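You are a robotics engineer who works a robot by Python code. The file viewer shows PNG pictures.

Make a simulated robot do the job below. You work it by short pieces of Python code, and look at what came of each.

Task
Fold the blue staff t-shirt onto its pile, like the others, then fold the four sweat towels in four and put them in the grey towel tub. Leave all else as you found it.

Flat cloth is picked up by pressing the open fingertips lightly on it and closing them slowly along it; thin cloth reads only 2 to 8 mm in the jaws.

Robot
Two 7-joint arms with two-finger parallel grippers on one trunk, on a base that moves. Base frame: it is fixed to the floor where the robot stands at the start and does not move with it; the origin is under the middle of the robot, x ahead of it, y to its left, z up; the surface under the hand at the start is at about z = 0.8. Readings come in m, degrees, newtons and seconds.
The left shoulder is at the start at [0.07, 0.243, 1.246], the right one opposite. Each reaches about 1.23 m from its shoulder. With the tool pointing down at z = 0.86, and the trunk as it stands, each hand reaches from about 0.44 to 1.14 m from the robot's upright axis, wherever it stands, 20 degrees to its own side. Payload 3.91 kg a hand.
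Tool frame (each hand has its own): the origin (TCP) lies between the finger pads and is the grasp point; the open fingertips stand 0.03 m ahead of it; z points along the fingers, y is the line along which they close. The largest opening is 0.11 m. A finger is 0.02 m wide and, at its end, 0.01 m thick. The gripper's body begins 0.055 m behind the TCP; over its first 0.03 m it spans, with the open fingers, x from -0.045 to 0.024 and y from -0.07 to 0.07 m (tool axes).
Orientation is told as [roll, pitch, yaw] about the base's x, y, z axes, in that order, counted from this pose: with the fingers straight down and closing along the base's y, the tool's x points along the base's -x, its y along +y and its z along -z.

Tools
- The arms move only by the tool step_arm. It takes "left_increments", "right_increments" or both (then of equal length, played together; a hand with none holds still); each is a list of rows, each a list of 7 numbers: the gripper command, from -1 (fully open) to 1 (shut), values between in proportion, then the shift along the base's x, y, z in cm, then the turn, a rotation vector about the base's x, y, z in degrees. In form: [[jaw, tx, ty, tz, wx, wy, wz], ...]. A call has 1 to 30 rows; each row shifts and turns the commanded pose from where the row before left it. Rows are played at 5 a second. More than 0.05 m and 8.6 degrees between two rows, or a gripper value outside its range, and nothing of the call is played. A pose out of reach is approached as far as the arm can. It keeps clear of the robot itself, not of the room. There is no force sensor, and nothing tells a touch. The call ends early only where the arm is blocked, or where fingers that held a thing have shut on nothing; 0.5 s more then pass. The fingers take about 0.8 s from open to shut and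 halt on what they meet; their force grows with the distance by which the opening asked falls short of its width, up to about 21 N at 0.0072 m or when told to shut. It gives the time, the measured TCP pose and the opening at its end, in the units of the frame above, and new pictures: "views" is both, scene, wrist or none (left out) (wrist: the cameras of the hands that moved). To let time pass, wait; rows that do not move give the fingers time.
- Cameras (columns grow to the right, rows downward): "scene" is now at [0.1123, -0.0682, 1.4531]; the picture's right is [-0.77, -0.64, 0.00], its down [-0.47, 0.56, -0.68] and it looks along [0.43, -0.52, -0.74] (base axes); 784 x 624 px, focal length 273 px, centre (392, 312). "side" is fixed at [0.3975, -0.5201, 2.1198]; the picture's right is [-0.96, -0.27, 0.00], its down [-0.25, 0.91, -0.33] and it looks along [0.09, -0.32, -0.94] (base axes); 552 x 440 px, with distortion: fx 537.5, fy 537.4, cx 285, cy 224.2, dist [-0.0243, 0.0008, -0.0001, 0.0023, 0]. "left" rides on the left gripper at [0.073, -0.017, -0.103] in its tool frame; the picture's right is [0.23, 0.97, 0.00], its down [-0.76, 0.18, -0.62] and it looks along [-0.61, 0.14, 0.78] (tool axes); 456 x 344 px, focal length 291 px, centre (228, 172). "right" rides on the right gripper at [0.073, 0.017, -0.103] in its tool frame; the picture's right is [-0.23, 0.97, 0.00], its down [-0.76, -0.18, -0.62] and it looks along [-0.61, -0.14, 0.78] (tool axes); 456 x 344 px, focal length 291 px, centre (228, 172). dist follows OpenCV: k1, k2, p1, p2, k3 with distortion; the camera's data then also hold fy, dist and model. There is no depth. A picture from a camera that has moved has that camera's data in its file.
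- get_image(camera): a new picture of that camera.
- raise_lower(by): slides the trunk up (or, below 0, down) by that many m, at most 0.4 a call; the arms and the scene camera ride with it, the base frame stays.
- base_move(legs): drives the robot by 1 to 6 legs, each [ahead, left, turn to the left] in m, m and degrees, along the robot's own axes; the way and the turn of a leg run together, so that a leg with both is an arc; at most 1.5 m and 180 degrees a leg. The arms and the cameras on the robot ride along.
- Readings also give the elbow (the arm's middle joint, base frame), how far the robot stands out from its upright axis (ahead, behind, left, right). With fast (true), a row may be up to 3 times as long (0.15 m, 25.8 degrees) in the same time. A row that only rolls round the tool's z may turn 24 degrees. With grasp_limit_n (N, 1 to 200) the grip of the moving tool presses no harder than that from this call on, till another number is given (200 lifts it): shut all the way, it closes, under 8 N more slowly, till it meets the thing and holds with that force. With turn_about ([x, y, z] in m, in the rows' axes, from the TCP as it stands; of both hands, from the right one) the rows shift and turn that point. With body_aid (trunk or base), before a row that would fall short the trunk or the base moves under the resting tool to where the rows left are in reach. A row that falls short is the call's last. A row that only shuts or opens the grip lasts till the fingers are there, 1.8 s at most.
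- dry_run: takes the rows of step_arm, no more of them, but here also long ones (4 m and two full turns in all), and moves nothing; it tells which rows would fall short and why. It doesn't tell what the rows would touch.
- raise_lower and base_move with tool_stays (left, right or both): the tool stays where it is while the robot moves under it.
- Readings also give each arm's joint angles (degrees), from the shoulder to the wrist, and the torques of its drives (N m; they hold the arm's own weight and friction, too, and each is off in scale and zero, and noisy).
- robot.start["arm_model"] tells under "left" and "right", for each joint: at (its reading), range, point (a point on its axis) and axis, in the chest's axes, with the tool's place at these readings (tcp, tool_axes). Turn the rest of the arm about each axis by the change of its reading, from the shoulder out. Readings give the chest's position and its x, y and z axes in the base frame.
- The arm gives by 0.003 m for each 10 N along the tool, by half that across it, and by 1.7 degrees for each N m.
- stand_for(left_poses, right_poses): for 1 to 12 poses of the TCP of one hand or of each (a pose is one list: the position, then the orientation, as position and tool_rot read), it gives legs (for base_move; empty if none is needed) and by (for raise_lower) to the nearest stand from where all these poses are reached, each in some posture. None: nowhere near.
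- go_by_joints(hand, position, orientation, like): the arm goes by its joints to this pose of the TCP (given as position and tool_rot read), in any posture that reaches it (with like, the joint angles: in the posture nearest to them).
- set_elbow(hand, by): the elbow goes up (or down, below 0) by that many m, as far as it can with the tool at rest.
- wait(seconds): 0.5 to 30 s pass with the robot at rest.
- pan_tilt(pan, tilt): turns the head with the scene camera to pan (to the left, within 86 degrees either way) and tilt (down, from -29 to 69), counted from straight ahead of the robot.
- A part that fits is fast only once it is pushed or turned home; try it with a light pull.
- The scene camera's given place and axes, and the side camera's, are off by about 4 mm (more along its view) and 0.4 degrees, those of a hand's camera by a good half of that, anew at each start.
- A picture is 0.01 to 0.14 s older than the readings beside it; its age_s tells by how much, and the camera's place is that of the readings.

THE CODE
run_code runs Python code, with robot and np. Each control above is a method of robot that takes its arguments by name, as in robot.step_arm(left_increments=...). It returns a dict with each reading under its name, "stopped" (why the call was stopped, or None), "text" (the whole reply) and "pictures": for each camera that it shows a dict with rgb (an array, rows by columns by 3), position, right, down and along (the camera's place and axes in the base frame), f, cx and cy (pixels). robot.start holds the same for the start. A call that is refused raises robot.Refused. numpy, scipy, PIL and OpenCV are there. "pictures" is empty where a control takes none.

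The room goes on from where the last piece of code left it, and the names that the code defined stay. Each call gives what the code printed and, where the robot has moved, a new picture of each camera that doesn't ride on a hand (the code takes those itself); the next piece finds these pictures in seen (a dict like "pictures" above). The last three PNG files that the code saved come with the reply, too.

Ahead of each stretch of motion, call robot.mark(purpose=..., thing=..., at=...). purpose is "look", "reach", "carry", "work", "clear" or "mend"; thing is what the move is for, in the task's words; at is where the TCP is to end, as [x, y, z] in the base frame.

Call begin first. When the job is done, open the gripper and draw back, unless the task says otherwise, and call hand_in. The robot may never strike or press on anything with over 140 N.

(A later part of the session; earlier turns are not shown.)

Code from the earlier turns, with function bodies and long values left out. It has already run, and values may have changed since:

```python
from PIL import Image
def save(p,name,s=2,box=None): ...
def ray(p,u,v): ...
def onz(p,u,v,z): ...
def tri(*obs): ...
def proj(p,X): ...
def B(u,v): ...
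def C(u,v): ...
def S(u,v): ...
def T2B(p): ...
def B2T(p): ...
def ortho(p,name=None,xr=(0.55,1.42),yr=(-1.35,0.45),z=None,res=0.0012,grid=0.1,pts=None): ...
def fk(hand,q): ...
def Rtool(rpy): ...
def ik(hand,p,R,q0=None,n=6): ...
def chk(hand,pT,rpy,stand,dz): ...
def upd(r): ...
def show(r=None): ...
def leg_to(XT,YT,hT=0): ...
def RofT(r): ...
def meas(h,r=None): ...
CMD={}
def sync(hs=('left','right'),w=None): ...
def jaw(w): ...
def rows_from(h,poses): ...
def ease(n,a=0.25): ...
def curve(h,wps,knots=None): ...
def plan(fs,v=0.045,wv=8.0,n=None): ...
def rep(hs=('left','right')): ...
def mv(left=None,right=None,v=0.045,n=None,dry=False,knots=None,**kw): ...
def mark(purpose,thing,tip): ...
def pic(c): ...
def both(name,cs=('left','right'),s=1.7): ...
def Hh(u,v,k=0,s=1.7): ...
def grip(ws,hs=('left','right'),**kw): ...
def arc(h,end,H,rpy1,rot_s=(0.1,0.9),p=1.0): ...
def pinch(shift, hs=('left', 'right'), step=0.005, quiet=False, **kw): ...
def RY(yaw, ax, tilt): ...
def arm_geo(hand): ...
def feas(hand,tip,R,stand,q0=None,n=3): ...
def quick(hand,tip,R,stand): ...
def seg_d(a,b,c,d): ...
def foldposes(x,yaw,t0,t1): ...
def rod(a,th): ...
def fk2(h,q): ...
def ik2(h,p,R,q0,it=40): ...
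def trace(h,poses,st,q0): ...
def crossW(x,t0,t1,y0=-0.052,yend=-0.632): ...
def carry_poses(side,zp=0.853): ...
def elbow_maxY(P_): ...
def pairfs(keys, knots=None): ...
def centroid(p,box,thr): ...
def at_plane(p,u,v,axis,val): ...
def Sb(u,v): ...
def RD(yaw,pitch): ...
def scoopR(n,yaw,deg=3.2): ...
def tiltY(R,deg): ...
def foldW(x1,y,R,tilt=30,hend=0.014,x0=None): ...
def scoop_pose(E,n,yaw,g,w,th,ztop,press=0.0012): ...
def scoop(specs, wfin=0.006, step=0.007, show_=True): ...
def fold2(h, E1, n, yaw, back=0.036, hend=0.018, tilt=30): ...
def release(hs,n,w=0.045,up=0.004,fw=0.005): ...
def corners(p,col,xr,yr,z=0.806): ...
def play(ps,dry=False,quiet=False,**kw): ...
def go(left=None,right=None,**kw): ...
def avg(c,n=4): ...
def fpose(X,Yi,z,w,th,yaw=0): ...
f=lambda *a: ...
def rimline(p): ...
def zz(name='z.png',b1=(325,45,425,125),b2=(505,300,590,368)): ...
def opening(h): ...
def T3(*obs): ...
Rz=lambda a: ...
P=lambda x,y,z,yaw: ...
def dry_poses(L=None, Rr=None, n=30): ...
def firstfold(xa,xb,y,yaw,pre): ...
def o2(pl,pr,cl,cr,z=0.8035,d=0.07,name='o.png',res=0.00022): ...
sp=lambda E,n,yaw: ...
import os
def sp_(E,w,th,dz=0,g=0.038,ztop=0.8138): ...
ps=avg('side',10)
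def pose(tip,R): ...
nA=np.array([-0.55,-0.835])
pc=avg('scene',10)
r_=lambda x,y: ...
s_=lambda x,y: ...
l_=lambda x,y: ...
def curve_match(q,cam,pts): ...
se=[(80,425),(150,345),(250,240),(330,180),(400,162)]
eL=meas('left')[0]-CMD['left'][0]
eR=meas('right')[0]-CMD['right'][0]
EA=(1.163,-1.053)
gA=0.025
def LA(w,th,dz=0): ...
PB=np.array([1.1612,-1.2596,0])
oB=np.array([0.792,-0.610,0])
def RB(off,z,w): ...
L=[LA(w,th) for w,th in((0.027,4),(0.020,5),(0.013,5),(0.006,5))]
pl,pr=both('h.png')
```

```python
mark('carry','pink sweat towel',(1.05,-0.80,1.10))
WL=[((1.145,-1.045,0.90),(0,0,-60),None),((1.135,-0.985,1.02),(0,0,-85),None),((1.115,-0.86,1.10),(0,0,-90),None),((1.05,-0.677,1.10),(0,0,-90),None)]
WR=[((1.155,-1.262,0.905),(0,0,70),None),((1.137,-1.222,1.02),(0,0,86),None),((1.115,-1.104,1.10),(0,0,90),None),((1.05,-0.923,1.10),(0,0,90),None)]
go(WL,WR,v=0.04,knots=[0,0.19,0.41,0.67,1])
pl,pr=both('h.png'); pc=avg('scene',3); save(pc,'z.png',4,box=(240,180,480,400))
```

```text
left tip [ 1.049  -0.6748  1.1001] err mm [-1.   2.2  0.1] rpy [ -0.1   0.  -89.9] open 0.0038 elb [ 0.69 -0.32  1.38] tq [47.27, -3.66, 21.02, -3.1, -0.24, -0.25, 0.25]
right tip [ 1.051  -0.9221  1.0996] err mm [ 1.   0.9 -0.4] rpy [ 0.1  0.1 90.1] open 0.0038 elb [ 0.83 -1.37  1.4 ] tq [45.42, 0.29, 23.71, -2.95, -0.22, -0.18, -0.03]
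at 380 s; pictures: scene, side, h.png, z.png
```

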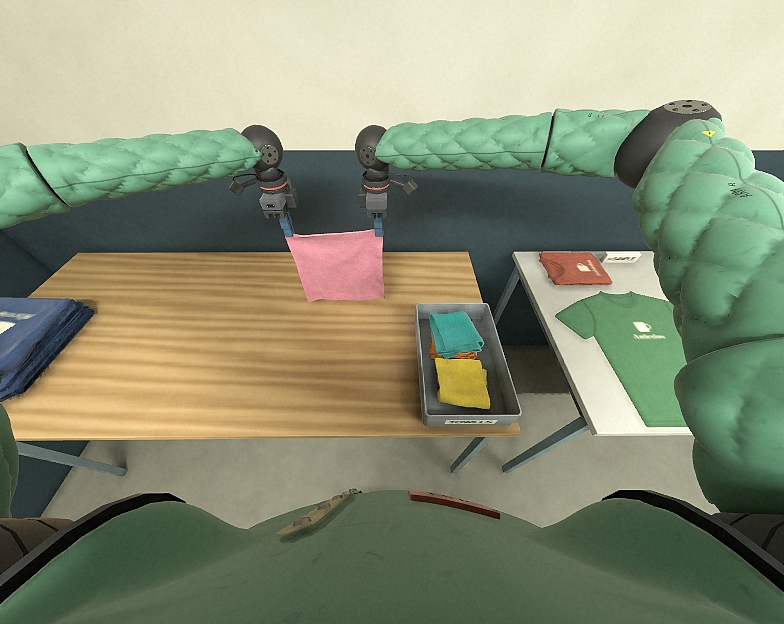

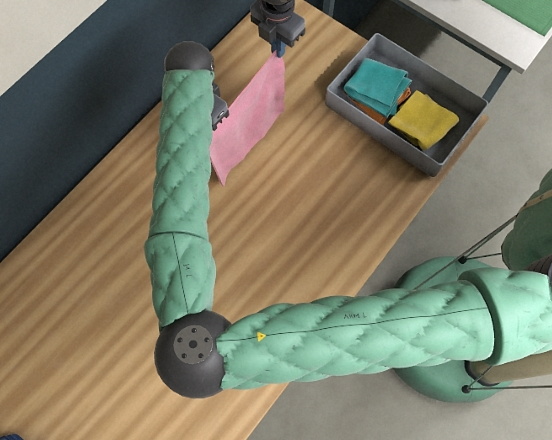

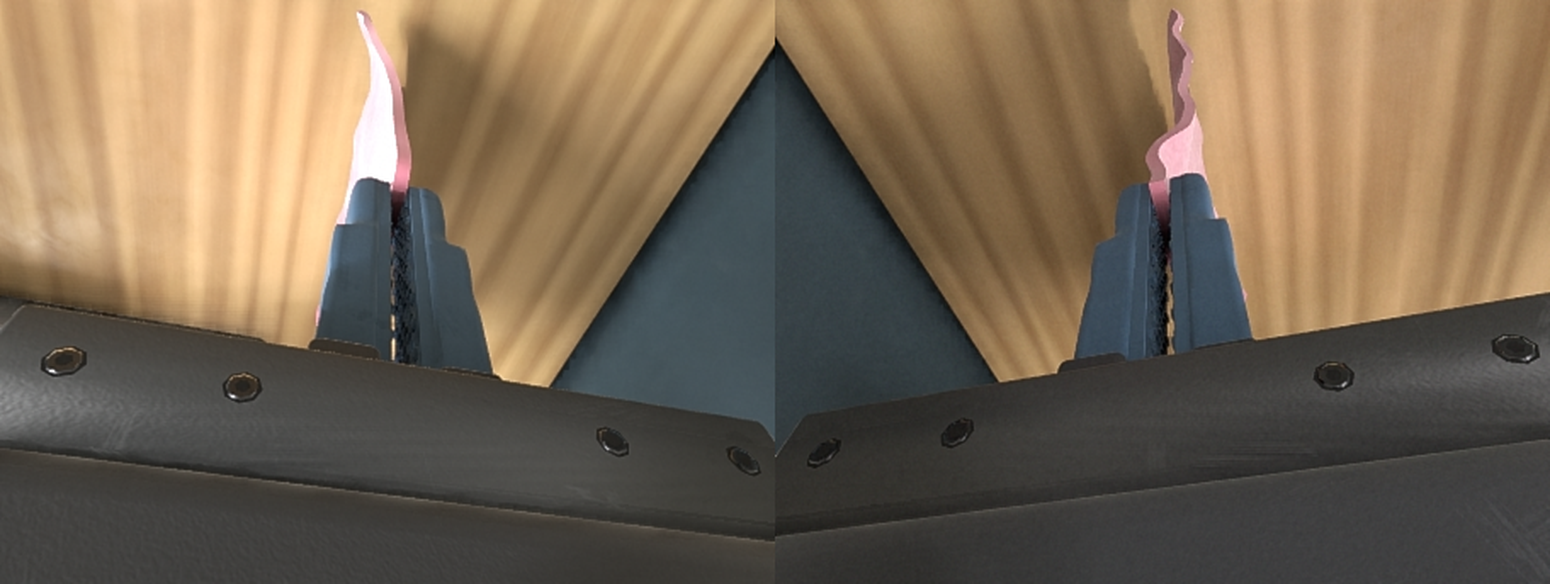

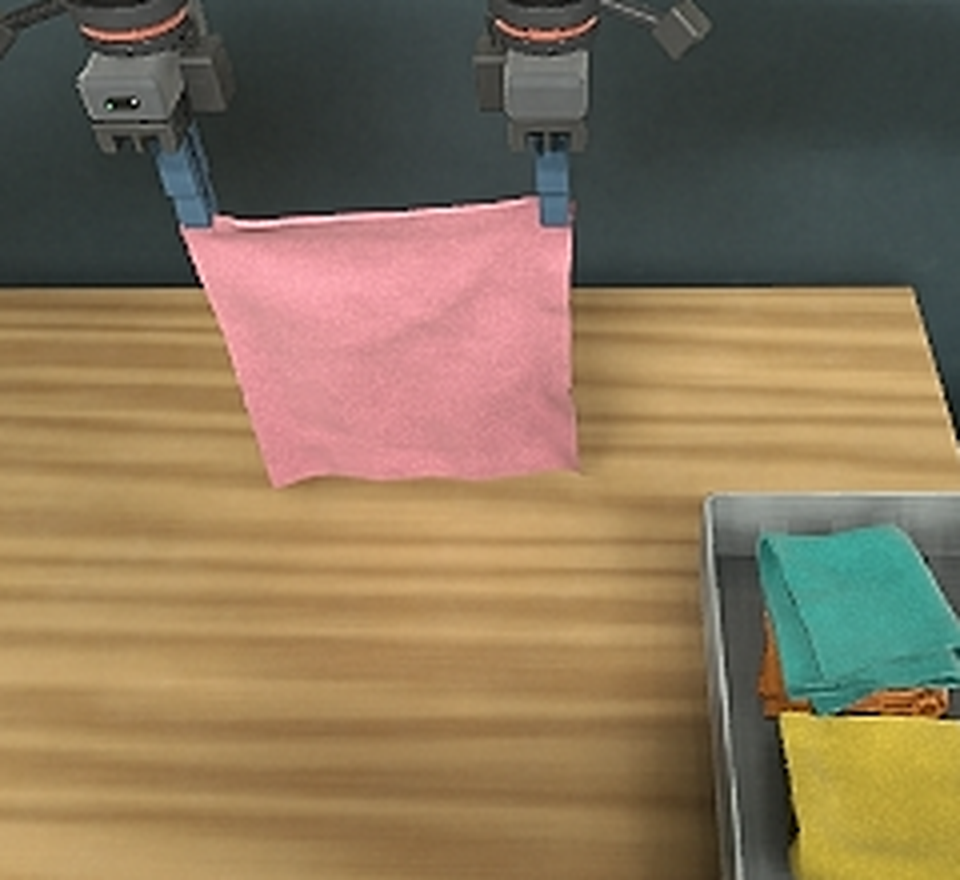

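```python
print('L',T3((pl,360/1.7,12/1.7),(pc,240+276/4-0.5,180+488/4-0.5)))
print('R',T3((pr,400/1.7,10/1.7),(pc,240+580/4-0.5,180+470/4-0.5)))
def pair(x,z,tilt,dyl=0):
    return ((x,-0.675,z),RY(-90,'y',tilt),None),((x,-0.924,z),RY(90,'y',tilt),None)
keys=[(1.02,1.065,-4),(0.97,1.03,-8),(0.90,0.985,-10),(0.845,0.94,-6),(0.832,0.905,0)]
P=[pair(*k) for k in keys]
P2=[pair(*k) for k in [(0.87,0.895,12),(0.915,0.855,24),(0.955,0.815,30)]]
print(dry_poses([(p[0][0],p[0][1]) for p in P+P2],[(p[1][0],p[1][1]) for p in P+P2]))
mark('work','pink sweat towel',(0.832,-0.80,0.905))
go([p[0] for p in P],[p[1] for p in P],v=0.032)
pl,pr=both('h.png'); pc=avg('scene',5); ps=avg('side',5)
ortho(pc,'o1.png',xr=(0.74,1.08),yr=(-1.0,-0.60),z=0.803,res=0.0006,grid=0.02); ortho(ps,'o2.png',xr=(0.74,1.08),yr=(-1.0,-0.60),z=0.803,res=0.0006,grid=0.02)
Image.fromarray(np.hstack([np.array(Image.open('o1.png')),np.array(Image.open('o2.png'))])).save('o.png'); os.remove('o1.png'); os.remove('o2.png')
o2(pl,pr,(0.94,-0.70),(0.94,-0.90),name='oh.png',d=0.09,res=0.0003); os.remove('_o.png')
```

```text
L (array([ 1.0274, -0.6672,  0.8444]), [1.7, 1.7])
R (array([ 1.0374, -0.9355,  0.8566]), [0.9, 0.9])
every row is in reach
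left tip [ 0.8313 -0.6731  0.9048] err mm [-0.7  1.9 -0.2] rpy [  0.4  -0.3 -89.9] open 0.0026 elb [ 0.6  -0.26  1.3 ] tq [35.9, 1.8, 17.37, 4.01, -0.21, -0.18, 0.2]
right tip [ 0.8322 -0.9229  0.9051] err mm [0.2 1.1 0.1] rpy [-0.1 -0.1 90.2] open 0.0038 elb [ 0.82 -1.4   1.3 ] tq [38.66, -0.26, 20.27, 2.04, -0.17, -0.51, 0.07]
at 385 s; pictures: scene, side, h.png, o.png, oh.png
```

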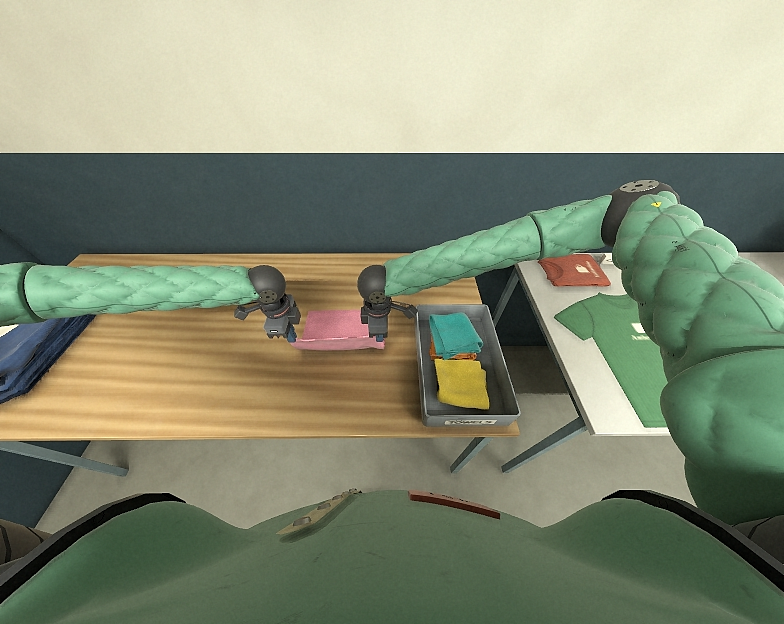

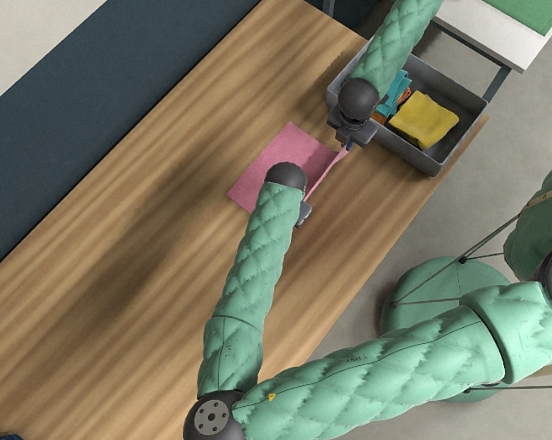

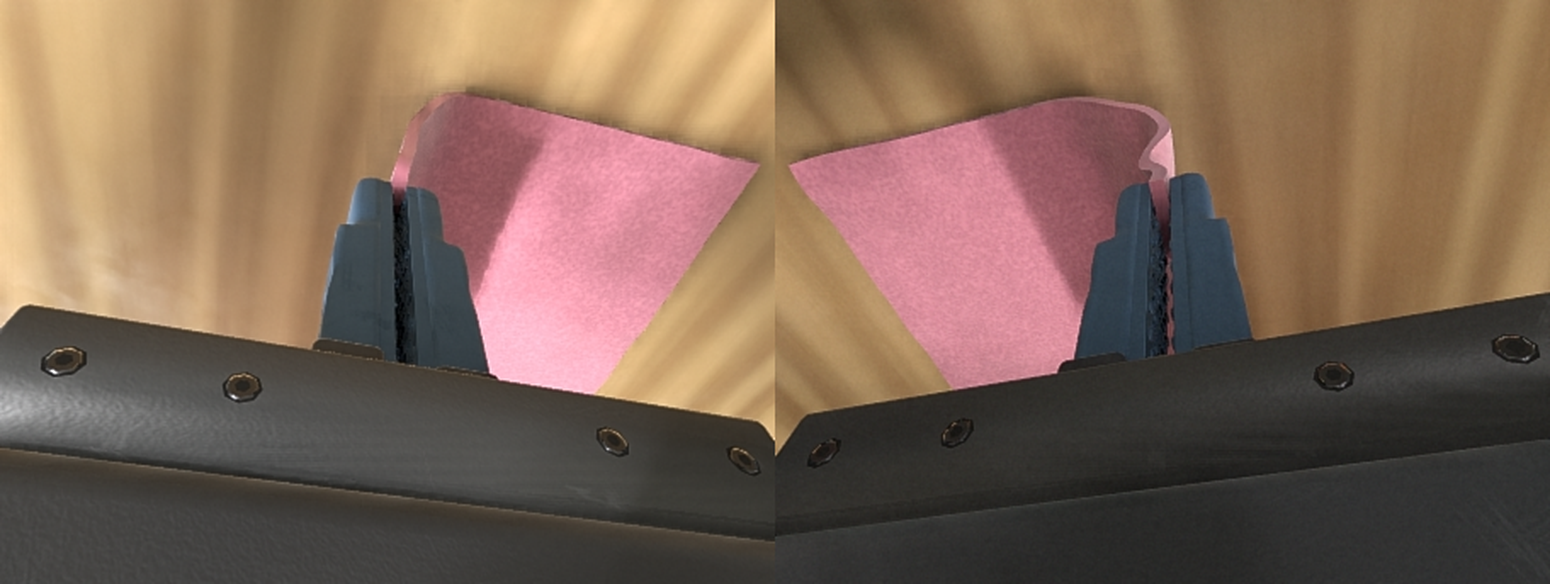

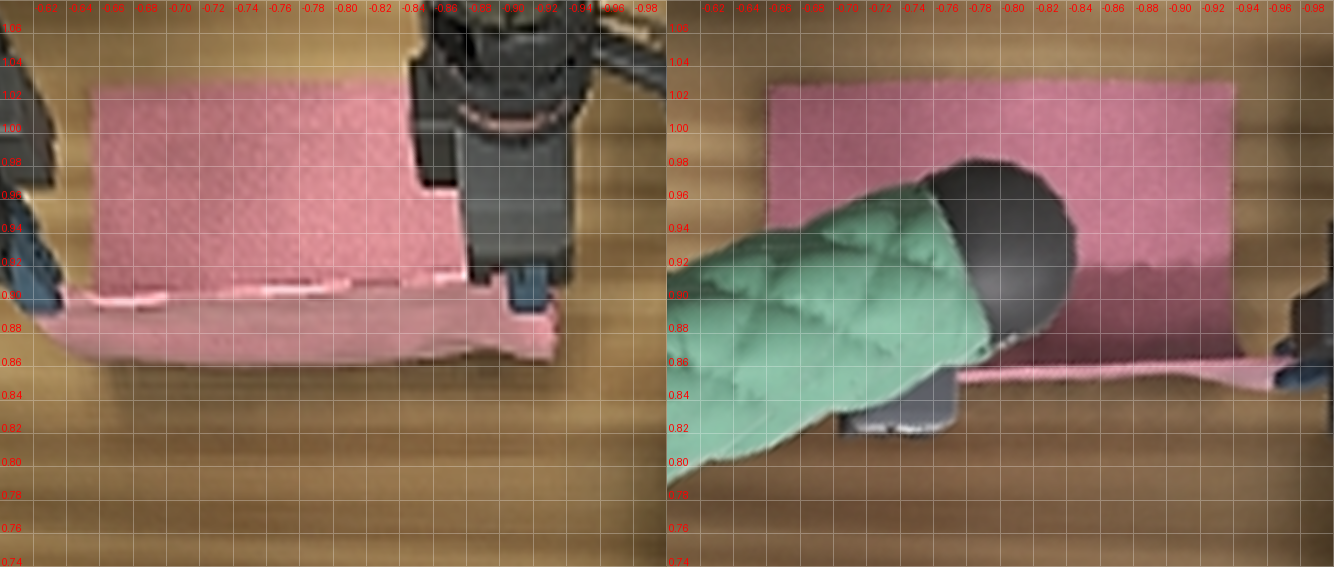

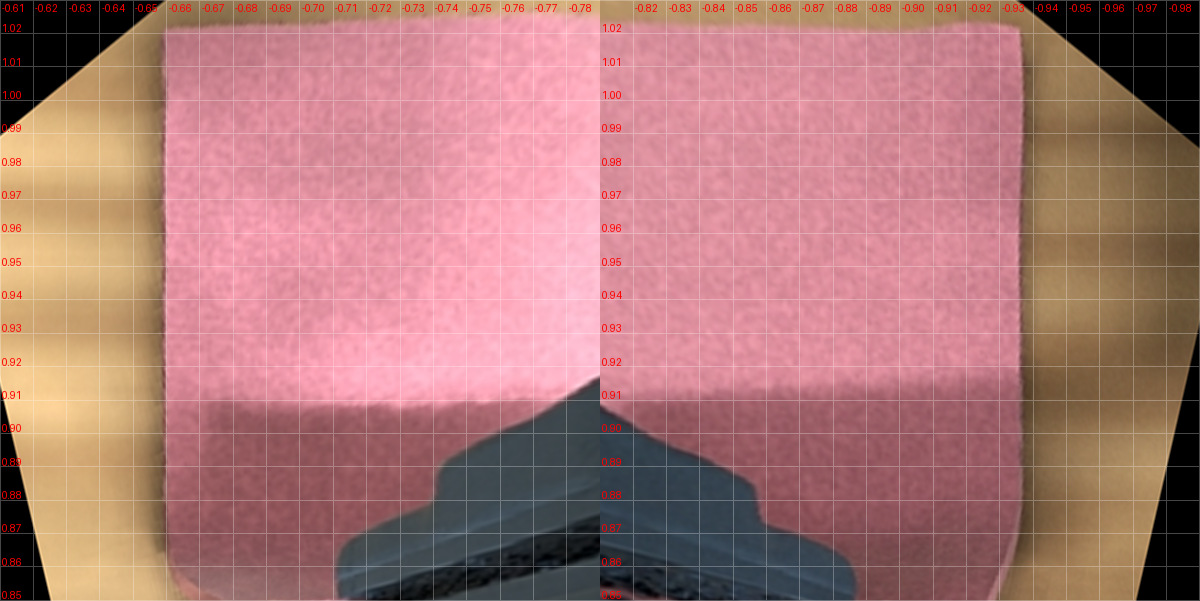

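```python
mark('work','pink sweat towel',(1.0,-0.80,0.815))
WL=[((0.875,-0.674,0.910),RY(-90,'y',6),None)]+foldW(1.008,-0.674,Rtool((0,0,-90)))
WR=[((0.870,-0.9245,0.906),RY(90,'y',6),None)]+foldW(0.995,-0.9245,Rtool((0,0,90)))
go(WL,WR,v=0.028)
pl,pr=both('h.png'); o2(pl,pr,(0.97,-0.69),(0.97,-0.91),name='oh.png',d=0.08,res=0.00026); os.remove('_o.png')
```

```text
left tip [ 1.0076 -0.6723  0.8138] err mm [-0.4  1.7 -0.7] rpy [-29.7   0.  -89.8] open 0.0026 elb [ 0.75 -0.41  1.24] tq [53.56, 3.78, 17.98, -2.12, -0.01, -0.75, 0.41]
right tip [ 0.9965 -0.9233  0.814 ] err mm [ 1.5  1.2 -0.5] rpy [29.9  0.  90.1] open 0.0041 elb [ 0.83 -1.3   1.21] tq [46.57, -0.69, 19.0, -1.16, 0.15, -0.61, -0.1]
at 388 s; pictures: scene, side, h.png, oh.png
```

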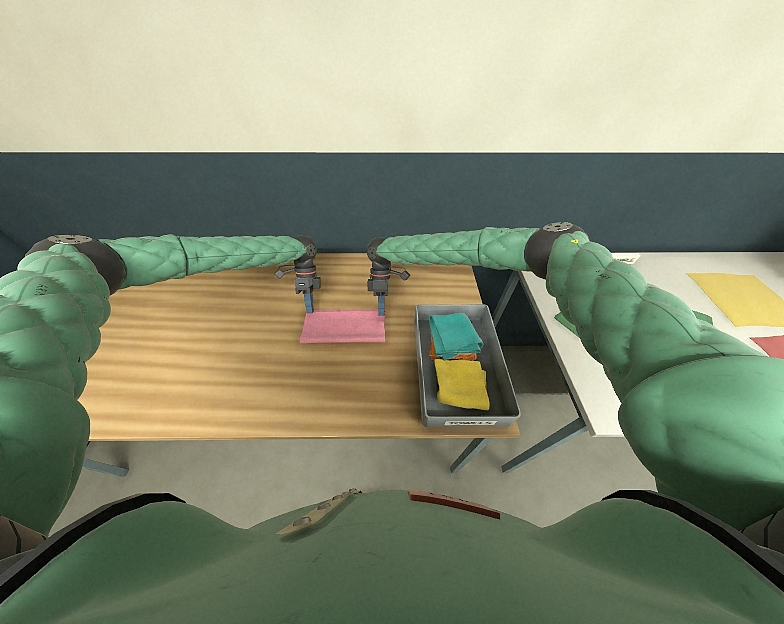

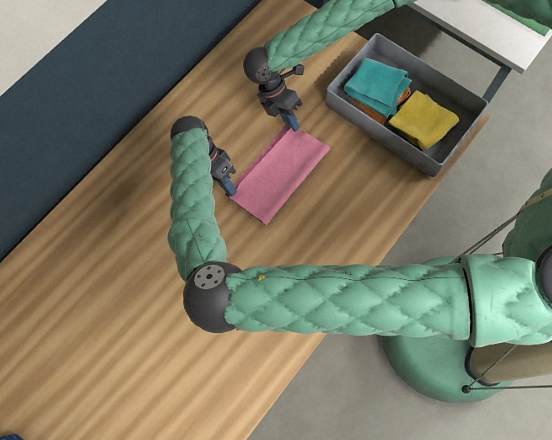

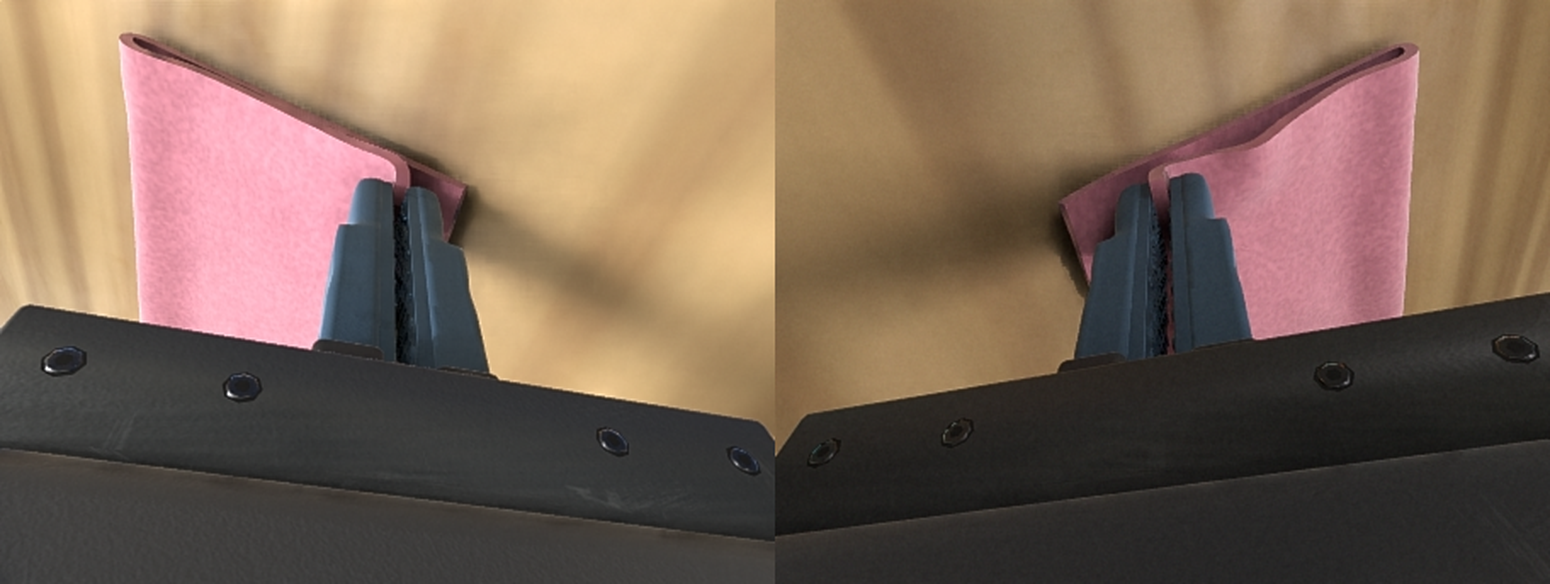

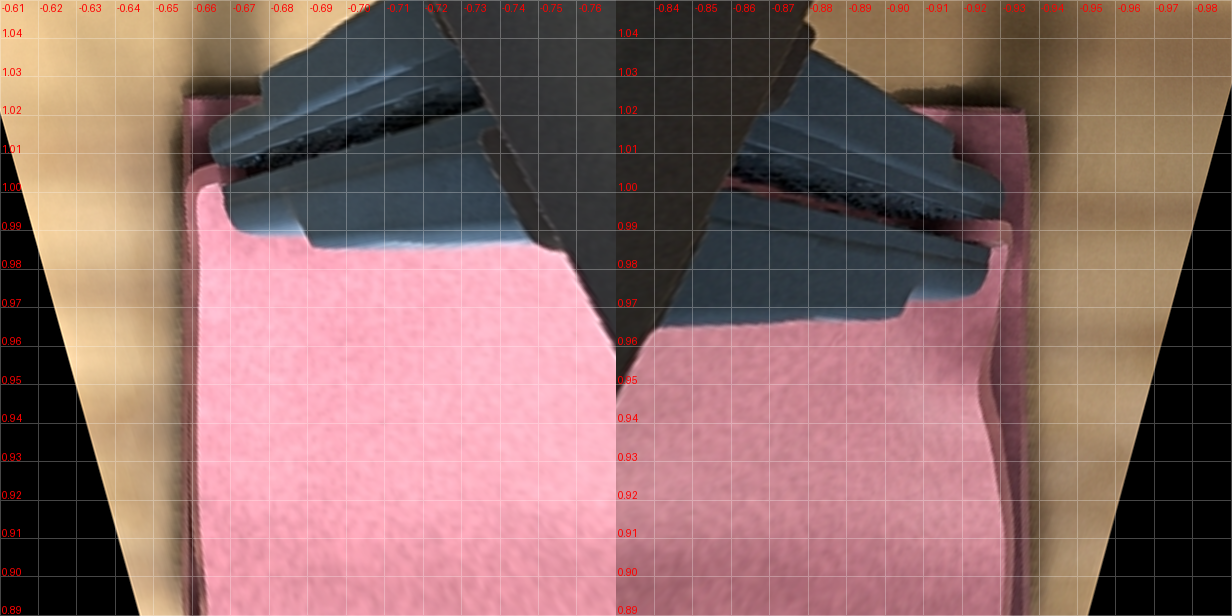

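```python
mark('clear','pink sweat towel',(1.02,-0.80,0.86))
nP=np.array([1.0,0.0])
release(('left','right'),nP,w=0.04,up=0.004,fw=0.004)
mark('reach','pink sweat towel',(0.952,-0.92,0.805))
go(left=[((1.022,-0.665,0.865),RY(-90,'y',18),0.038),((0.94,-0.52,0.94),RY(-75,'y',4),0.038),((0.80,-0.36,0.98),(0,0,-55),0.038)],
   right=[((1.010,-0.922,0.862),RY(84,'y',18),0.041),((0.98,-0.921,0.878),RY(42,'y',5),0.041),((0.952,-0.921,0.855),scoopR((0,1),0,6),0.041)],knots=[0,0.2,0.6,1],v=0.045)
pr=avg('right',2); save(pr,'r.png',2)
ortho(pr,'o1.png',xr=(0.86,1.06),yr=(-1.02,-0.84),z=0.806,res=0.0003,grid=0.01)
ps=avg('side',4); ortho(ps,'o2.png',xr=(0.84,1.08),yr=(-1.0,-0.62),z=0.807,res=0.0005,grid=0.02)
```

```text
left tip [ 0.7996 -0.3584  0.9795] err mm [-0.4  1.6 -0.5] rpy [ -0.   -0.1 -55.1] open 0.0371 elb [ 0.35 -0.17  1.35] tq [16.69, 2.8, 19.5, -0.98, 0.06, -0.06, 0.27]
right tip [ 0.953  -0.9194  0.8548] err mm [ 1.   1.6 -0.2] rpy [ 6.   0.2 -0. ] open 0.0397 elb [ 0.82 -1.39  1.27] tq [41.16, 0.58, 20.56, -0.29, -0.02, -0.05, -0.03]
at 394 s; pictures: scene, side, r.png, o1.png, o2.png
```

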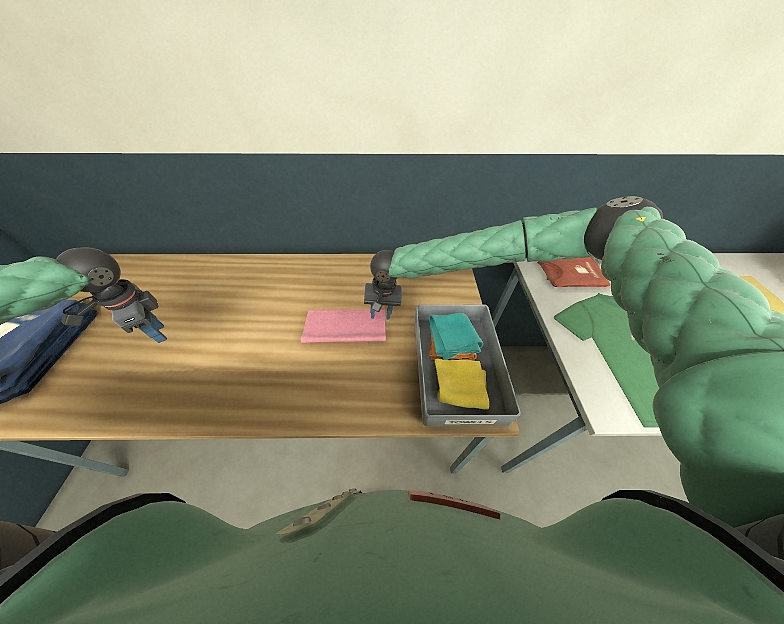

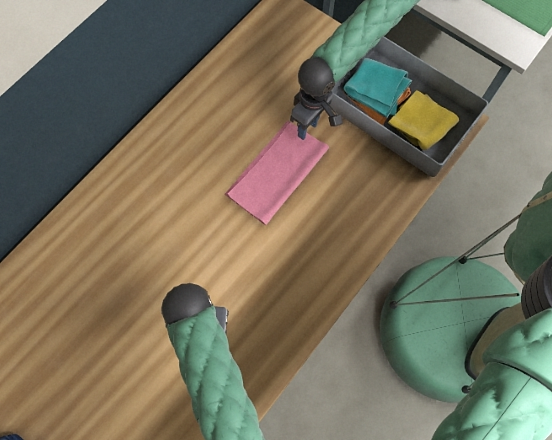

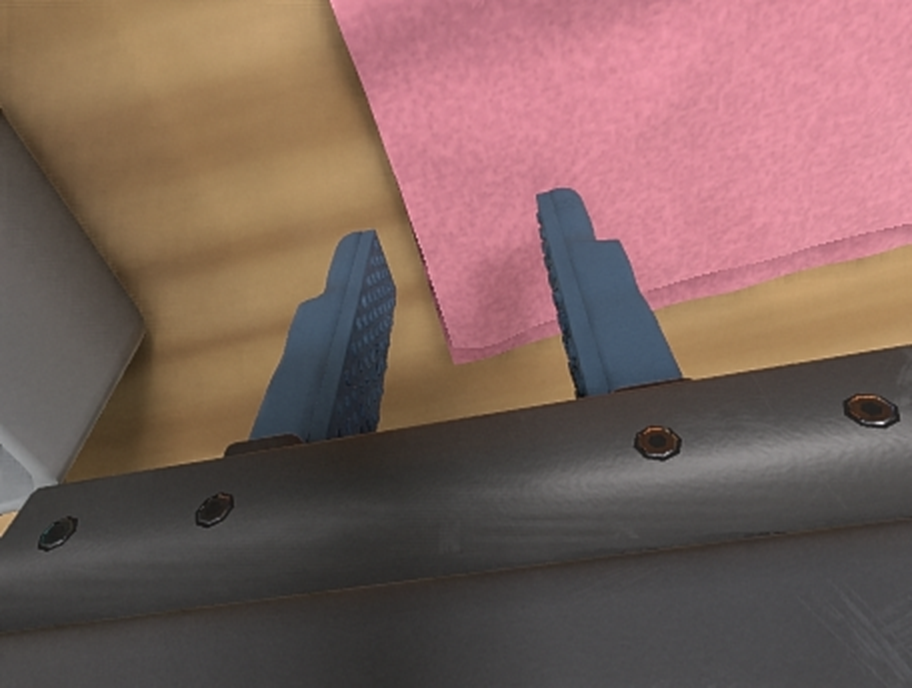

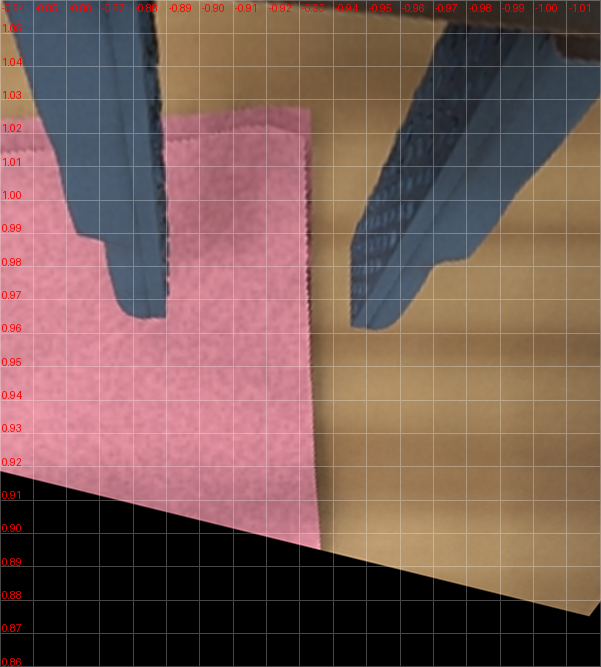

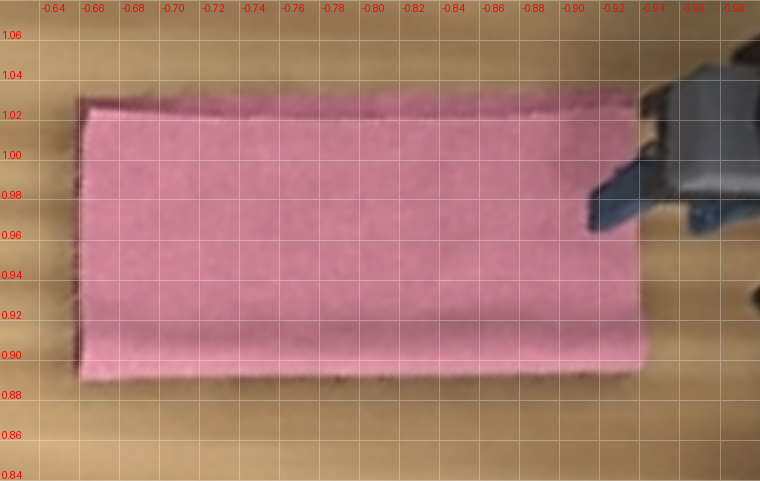

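```python
scoop({'right':dict(E=(0.954,-0.934),n=(0,1),yaw=0,g=0.035,gap=0.006,ztop=0.8068,th0=6,th1=11,wfin=0.012)})
pr=pic('right'); save(pr,'r.png',2)
ps=avg('side',5); ortho(ps,'o2.png',xr=(0.84,1.08),yr=(-1.0,-0.62),z=0.807,res=0.0005,grid=0.02)
```

```text
right give mm 1.0
right tip [ 0.9541 -0.9057  0.8056] err mm [1.  0.8 0.9] rpy [11.   0.4  0. ] open 0.0116 elb [ 0.81 -1.39  1.23] tq [40.23, -0.07, 19.33, 0.34, -0.17, 0.02, -0.14]
at 396 s; pictures: scene, side, r.png, o2.png
```

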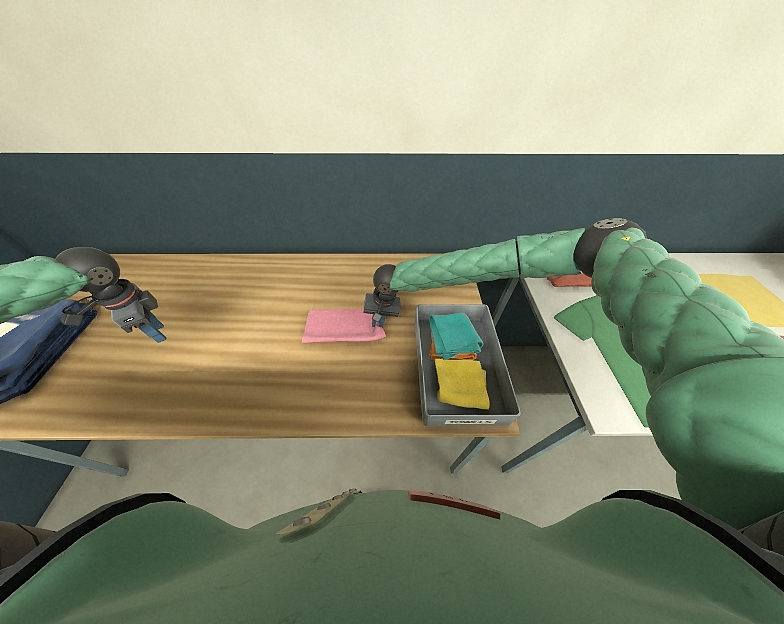

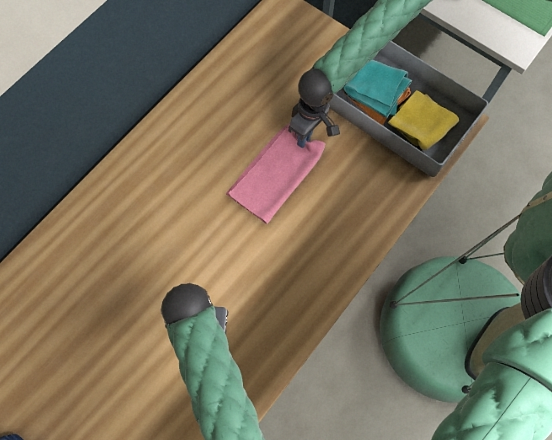

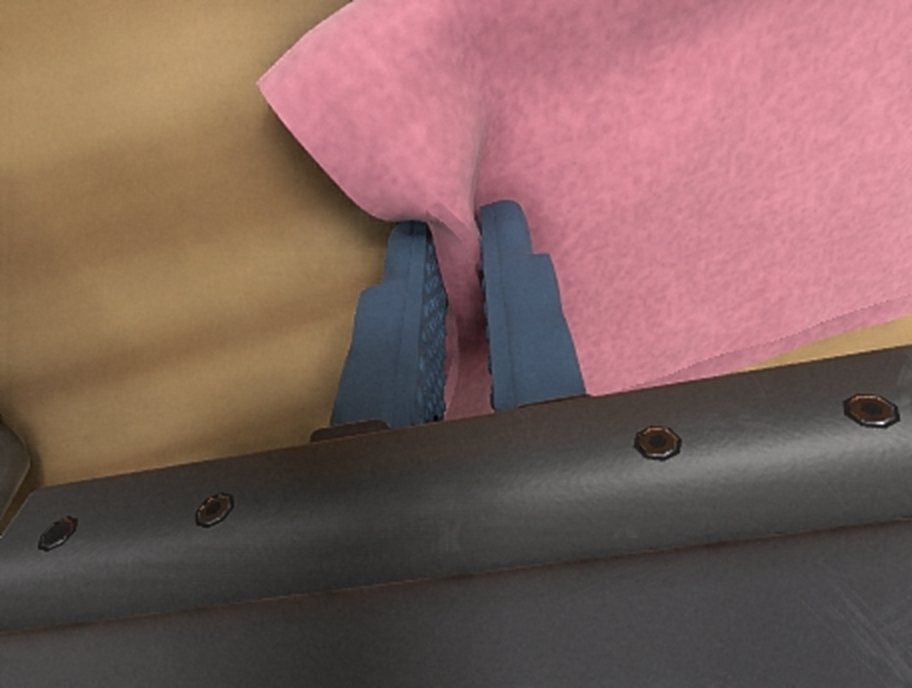

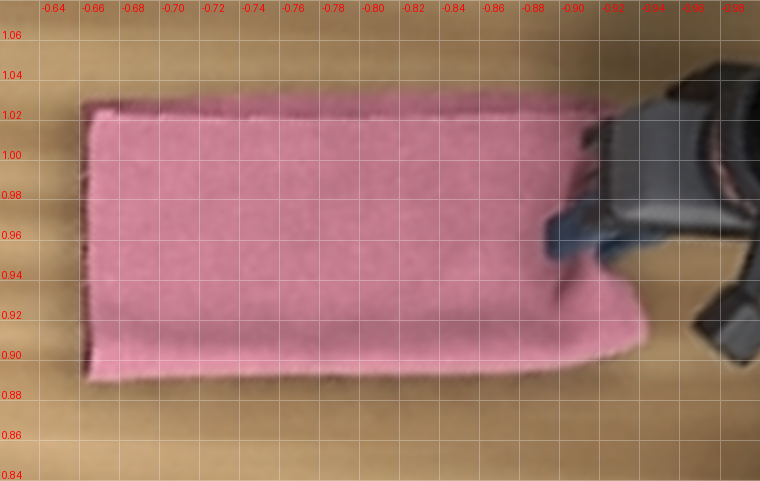

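```python
mark('work','pink sweat towel',(0.953,-0.685,0.822))
nr=np.array([0.0,1.0])
go(right=fold2('right',(0.953,-0.660),nr,0,back=0.026,hend=0.022),v=0.03)
pr0=pic('right')
mark('clear','pink sweat towel',(0.953,-0.64,0.862))
t,R,_=CMD['right']; n3=np.array([nr[0],nr[1],0])
play({'right':[(t+n3*0.005+[0,0,0.004],R,0.021),(t+n3*0.014+[0,0,0.008],R,0.034),(t+n3*0.028+[0,0,0.012],R,0.042),(t+n3*0.043+[0,0,0.020],scoopR(nr,0,-25),0.046),(t+n3*0.048+[0,0,0.04],scoopR(nr,0,-18),0.046)]})
pr=avg('right',2); save(np.hstack([pr0['rgb'],pr['rgb']]),'r.png',1.6)
ortho(pr,'o2.png',xr=(0.85,1.06),yr=(-0.83,-0.62),z=0.812,res=0.0003,grid=0.01)
ps,pc=zz(b1=(205,140,315,228),b2=(280,285,380,365))
```

```text
right tip [ 0.9531 -0.6853  0.822 ] err mm [ 1.1  1.6 -0.5] rpy [-29.9   0.4  -0. ] open 0.0116 elb [ 0.81 -1.01  1.24] tq [41.83, -7.27, 16.12, -3.05, -0.3, -0.59, -0.03]
right tip [ 0.9529 -0.638   0.8618] err mm [ 1.   0.8 -0.7] rpy [-18.1   0.1  -0. ] open 0.0464 elb [ 0.82 -1.02  1.27] tq [42.07, -8.4, 18.23, -2.4, -0.26, -0.53, -0.12]
at 401 s; pictures: scene, side, r.png, o2.png, z.png
```

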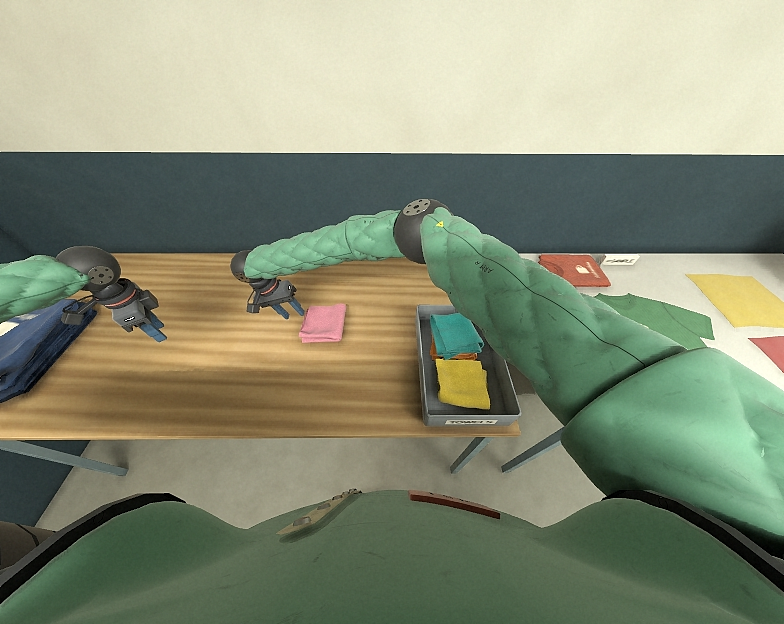

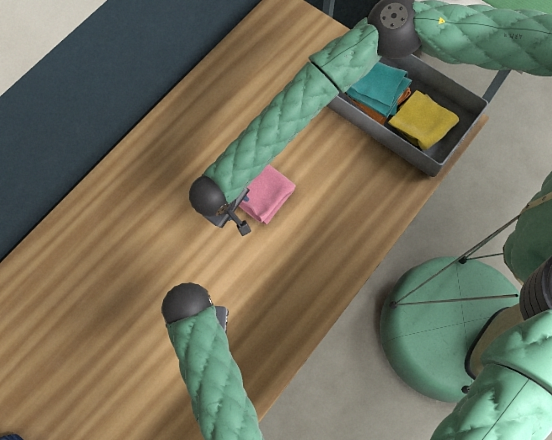

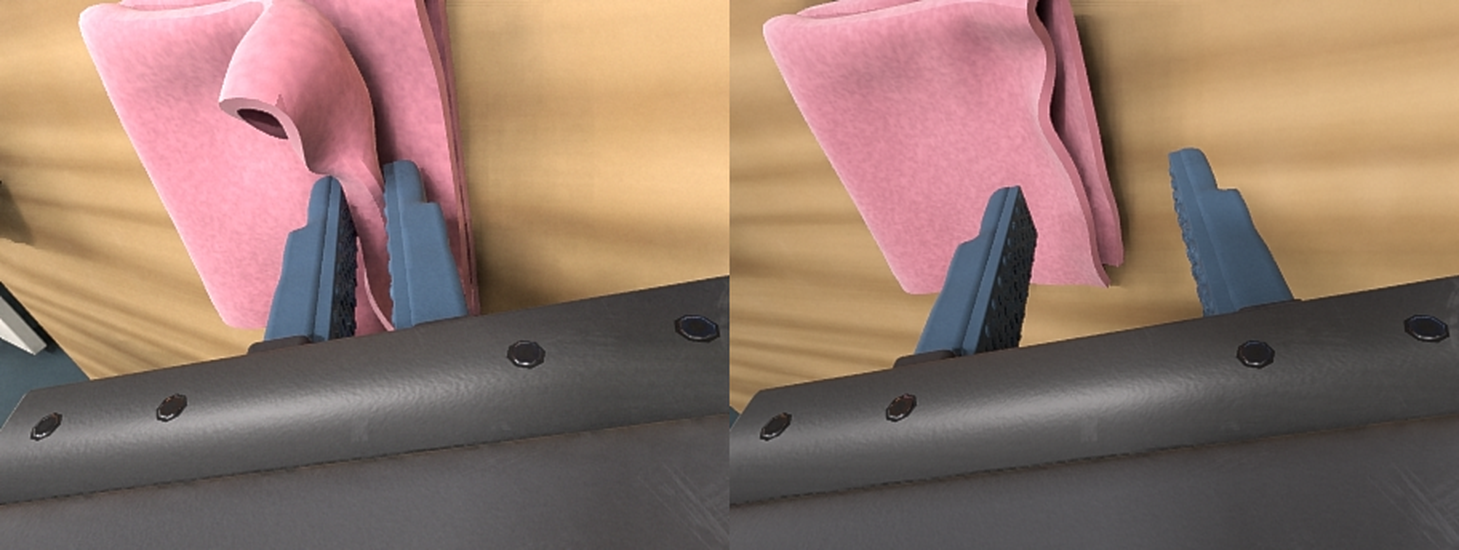

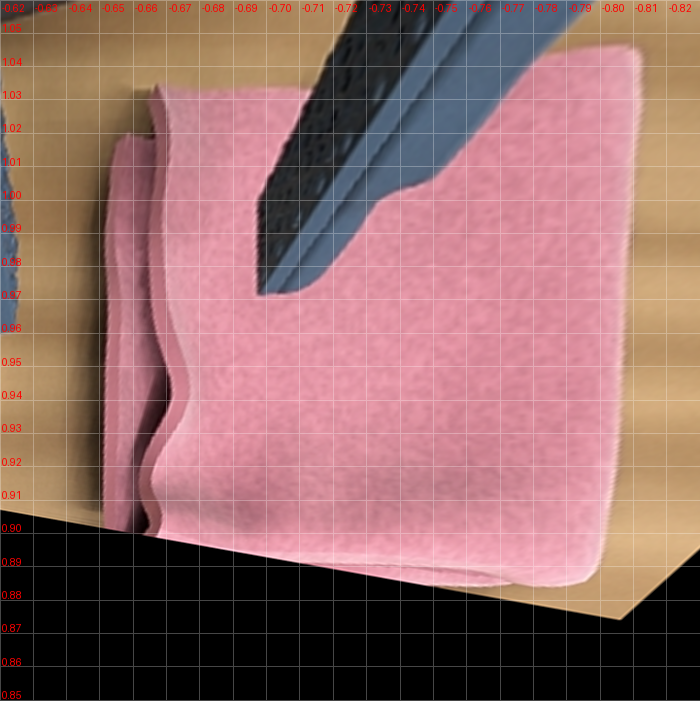

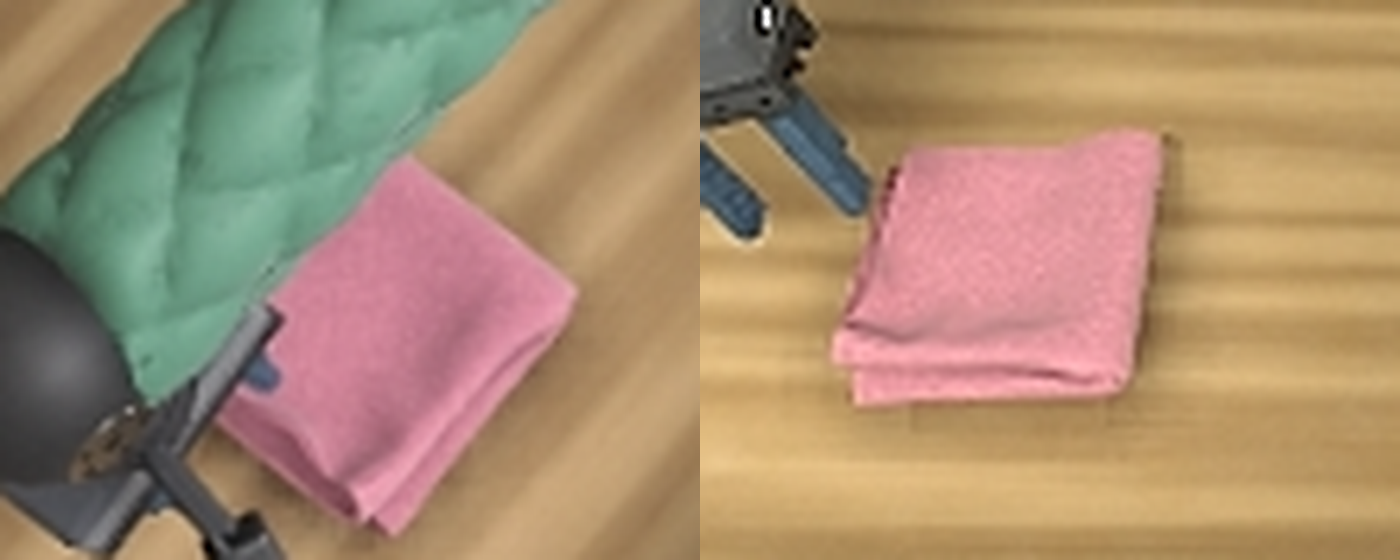

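```python
mark('reach','pink sweat towel',(0.90,-0.73,0.81))
W=[((0.925,-0.685,0.885),scoopR(nP,40,2),0.046),((0.896,-0.730,0.862),scoopR(nP,90,12),0.046)]
R24=scoopR(nP,90,24)
print(dry_poses(None,[(w[0],w[1]) for w in W]+[((0.916,-0.73,0.81),scoopR(nP,90,19)),((0.93,-0.8,0.99),R24),((0.90,-1.02,1.04),R24),((0.865,-1.16,1.005),R24),((0.805,-1.16,0.948),R24),((0.76,-1.16,0.92),R24),((0.718,-1.16,0.885),scoopR(nP,90,21)),((0.689,-1.16,0.85),scoopR(nP,90,16)),((0.697,-1.16,0.875),scoopR(nP,90,9)),((0.72,-1.16,0.96),scoopR(nP,90,0))]))
go(right=W,v=0.04)
pr=avg('right',2); save(pr,'r.png',2)
ortho(pr,'o1.png',xr=(0.85,1.06),yr=(-0.83,-0.62),z=0.809,res=0.0003,grid=0.01)
```

```text
every row is in reach
right tip [ 0.8963 -0.7292  0.8618] err mm [ 0.3  0.8 -0.2] rpy [-11.7   0.2  90. ] open 0.0464 elb [ 0.86 -1.17  1.32] tq [42.06, -2.32, 20.55, -0.85, -0.47, -0.33, 0.0]
at 405 s; pictures: scene, side, r.png, o1.png
```

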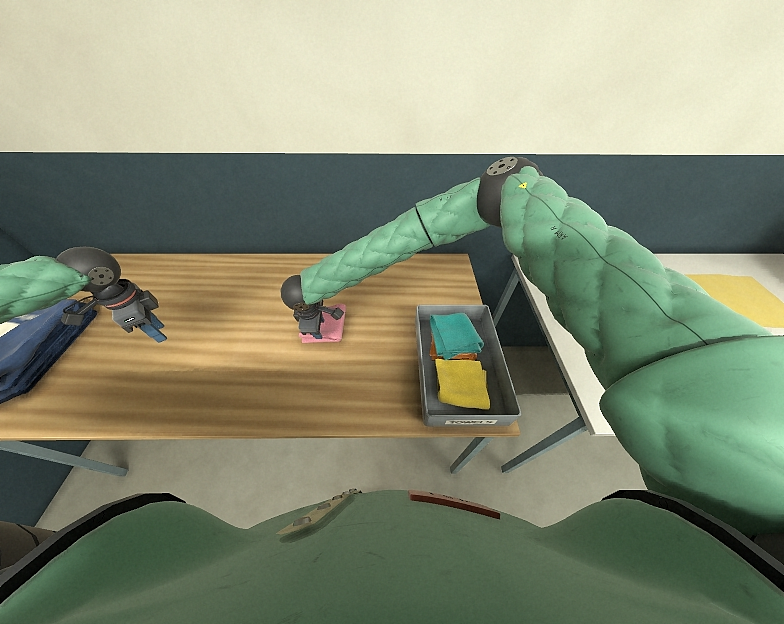

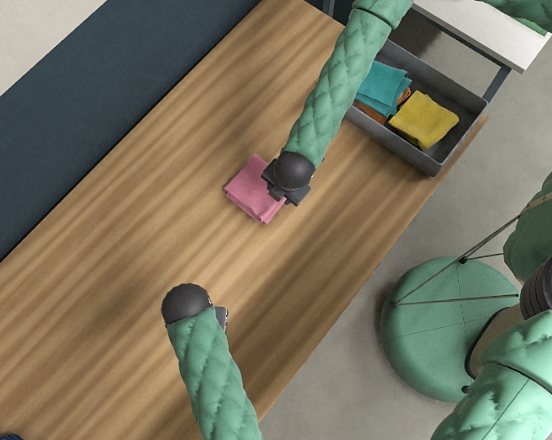

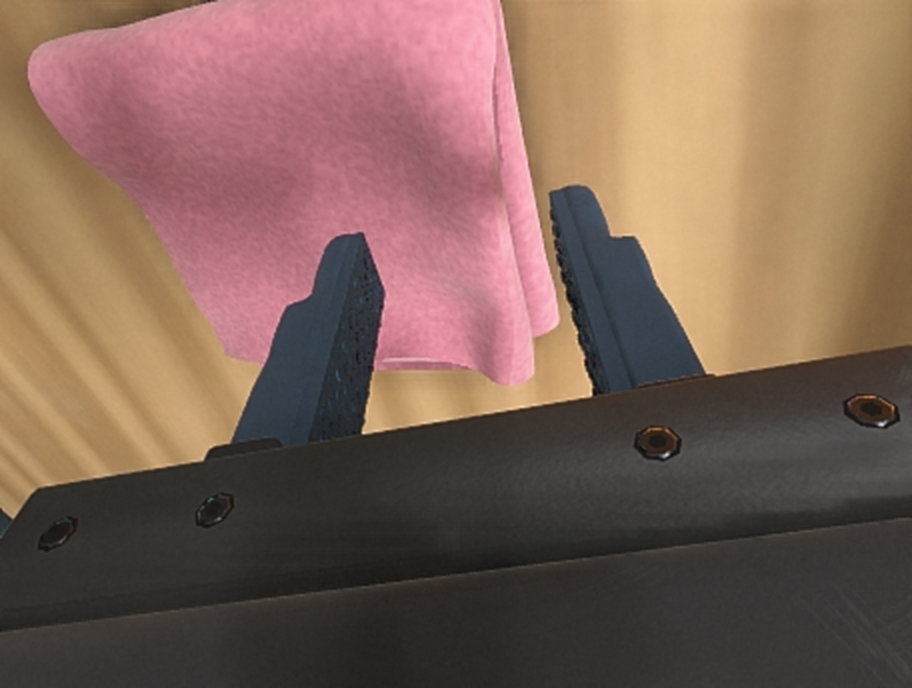

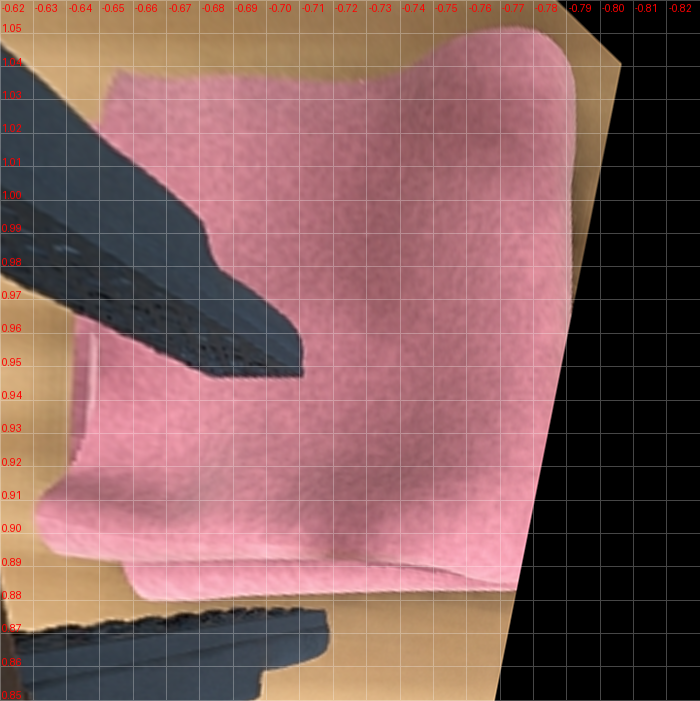

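```python
scoop({'right':dict(E=(0.882,-0.727),n=nP,yaw=90,g=0.040,gap=0.007,ztop=0.8138,th0=12.3,th1=19,wfin=0.013)})
pr0=pic('right'); Yt=-1.161
if 0.009<opening('right')<0.02:
    mark('carry','pink sweat towel',(0.689,Yt,0.85))
    go(right=[((0.933,-0.732,0.885),R24,None),((0.935,-0.80,0.99),R24,None),((0.905,-1.0,1.04),R24,None),((0.868,Yt,1.01),R24,None)],v=0.042)
pr=avg('right',2); save(np.hstack([pr0['rgb'],pr['rgb']]),'r.png',1.6)
ps,pc=zz(b1=(335,35,465,139),b2=(410,280,540,384))
```

```text
right give mm 1.5
right tip [ 0.9159 -0.7269  0.8129] err mm [0.4 0.9 2.2] rpy [-19.1  -0.1  89.9] open 0.009 elb [ 0.85 -1.16  1.29] tq [37.65, -1.12, 17.06, -1.86, -0.29, -0.18, -0.23]
at 408 s; pictures: scene, side, r.png, z.png
```

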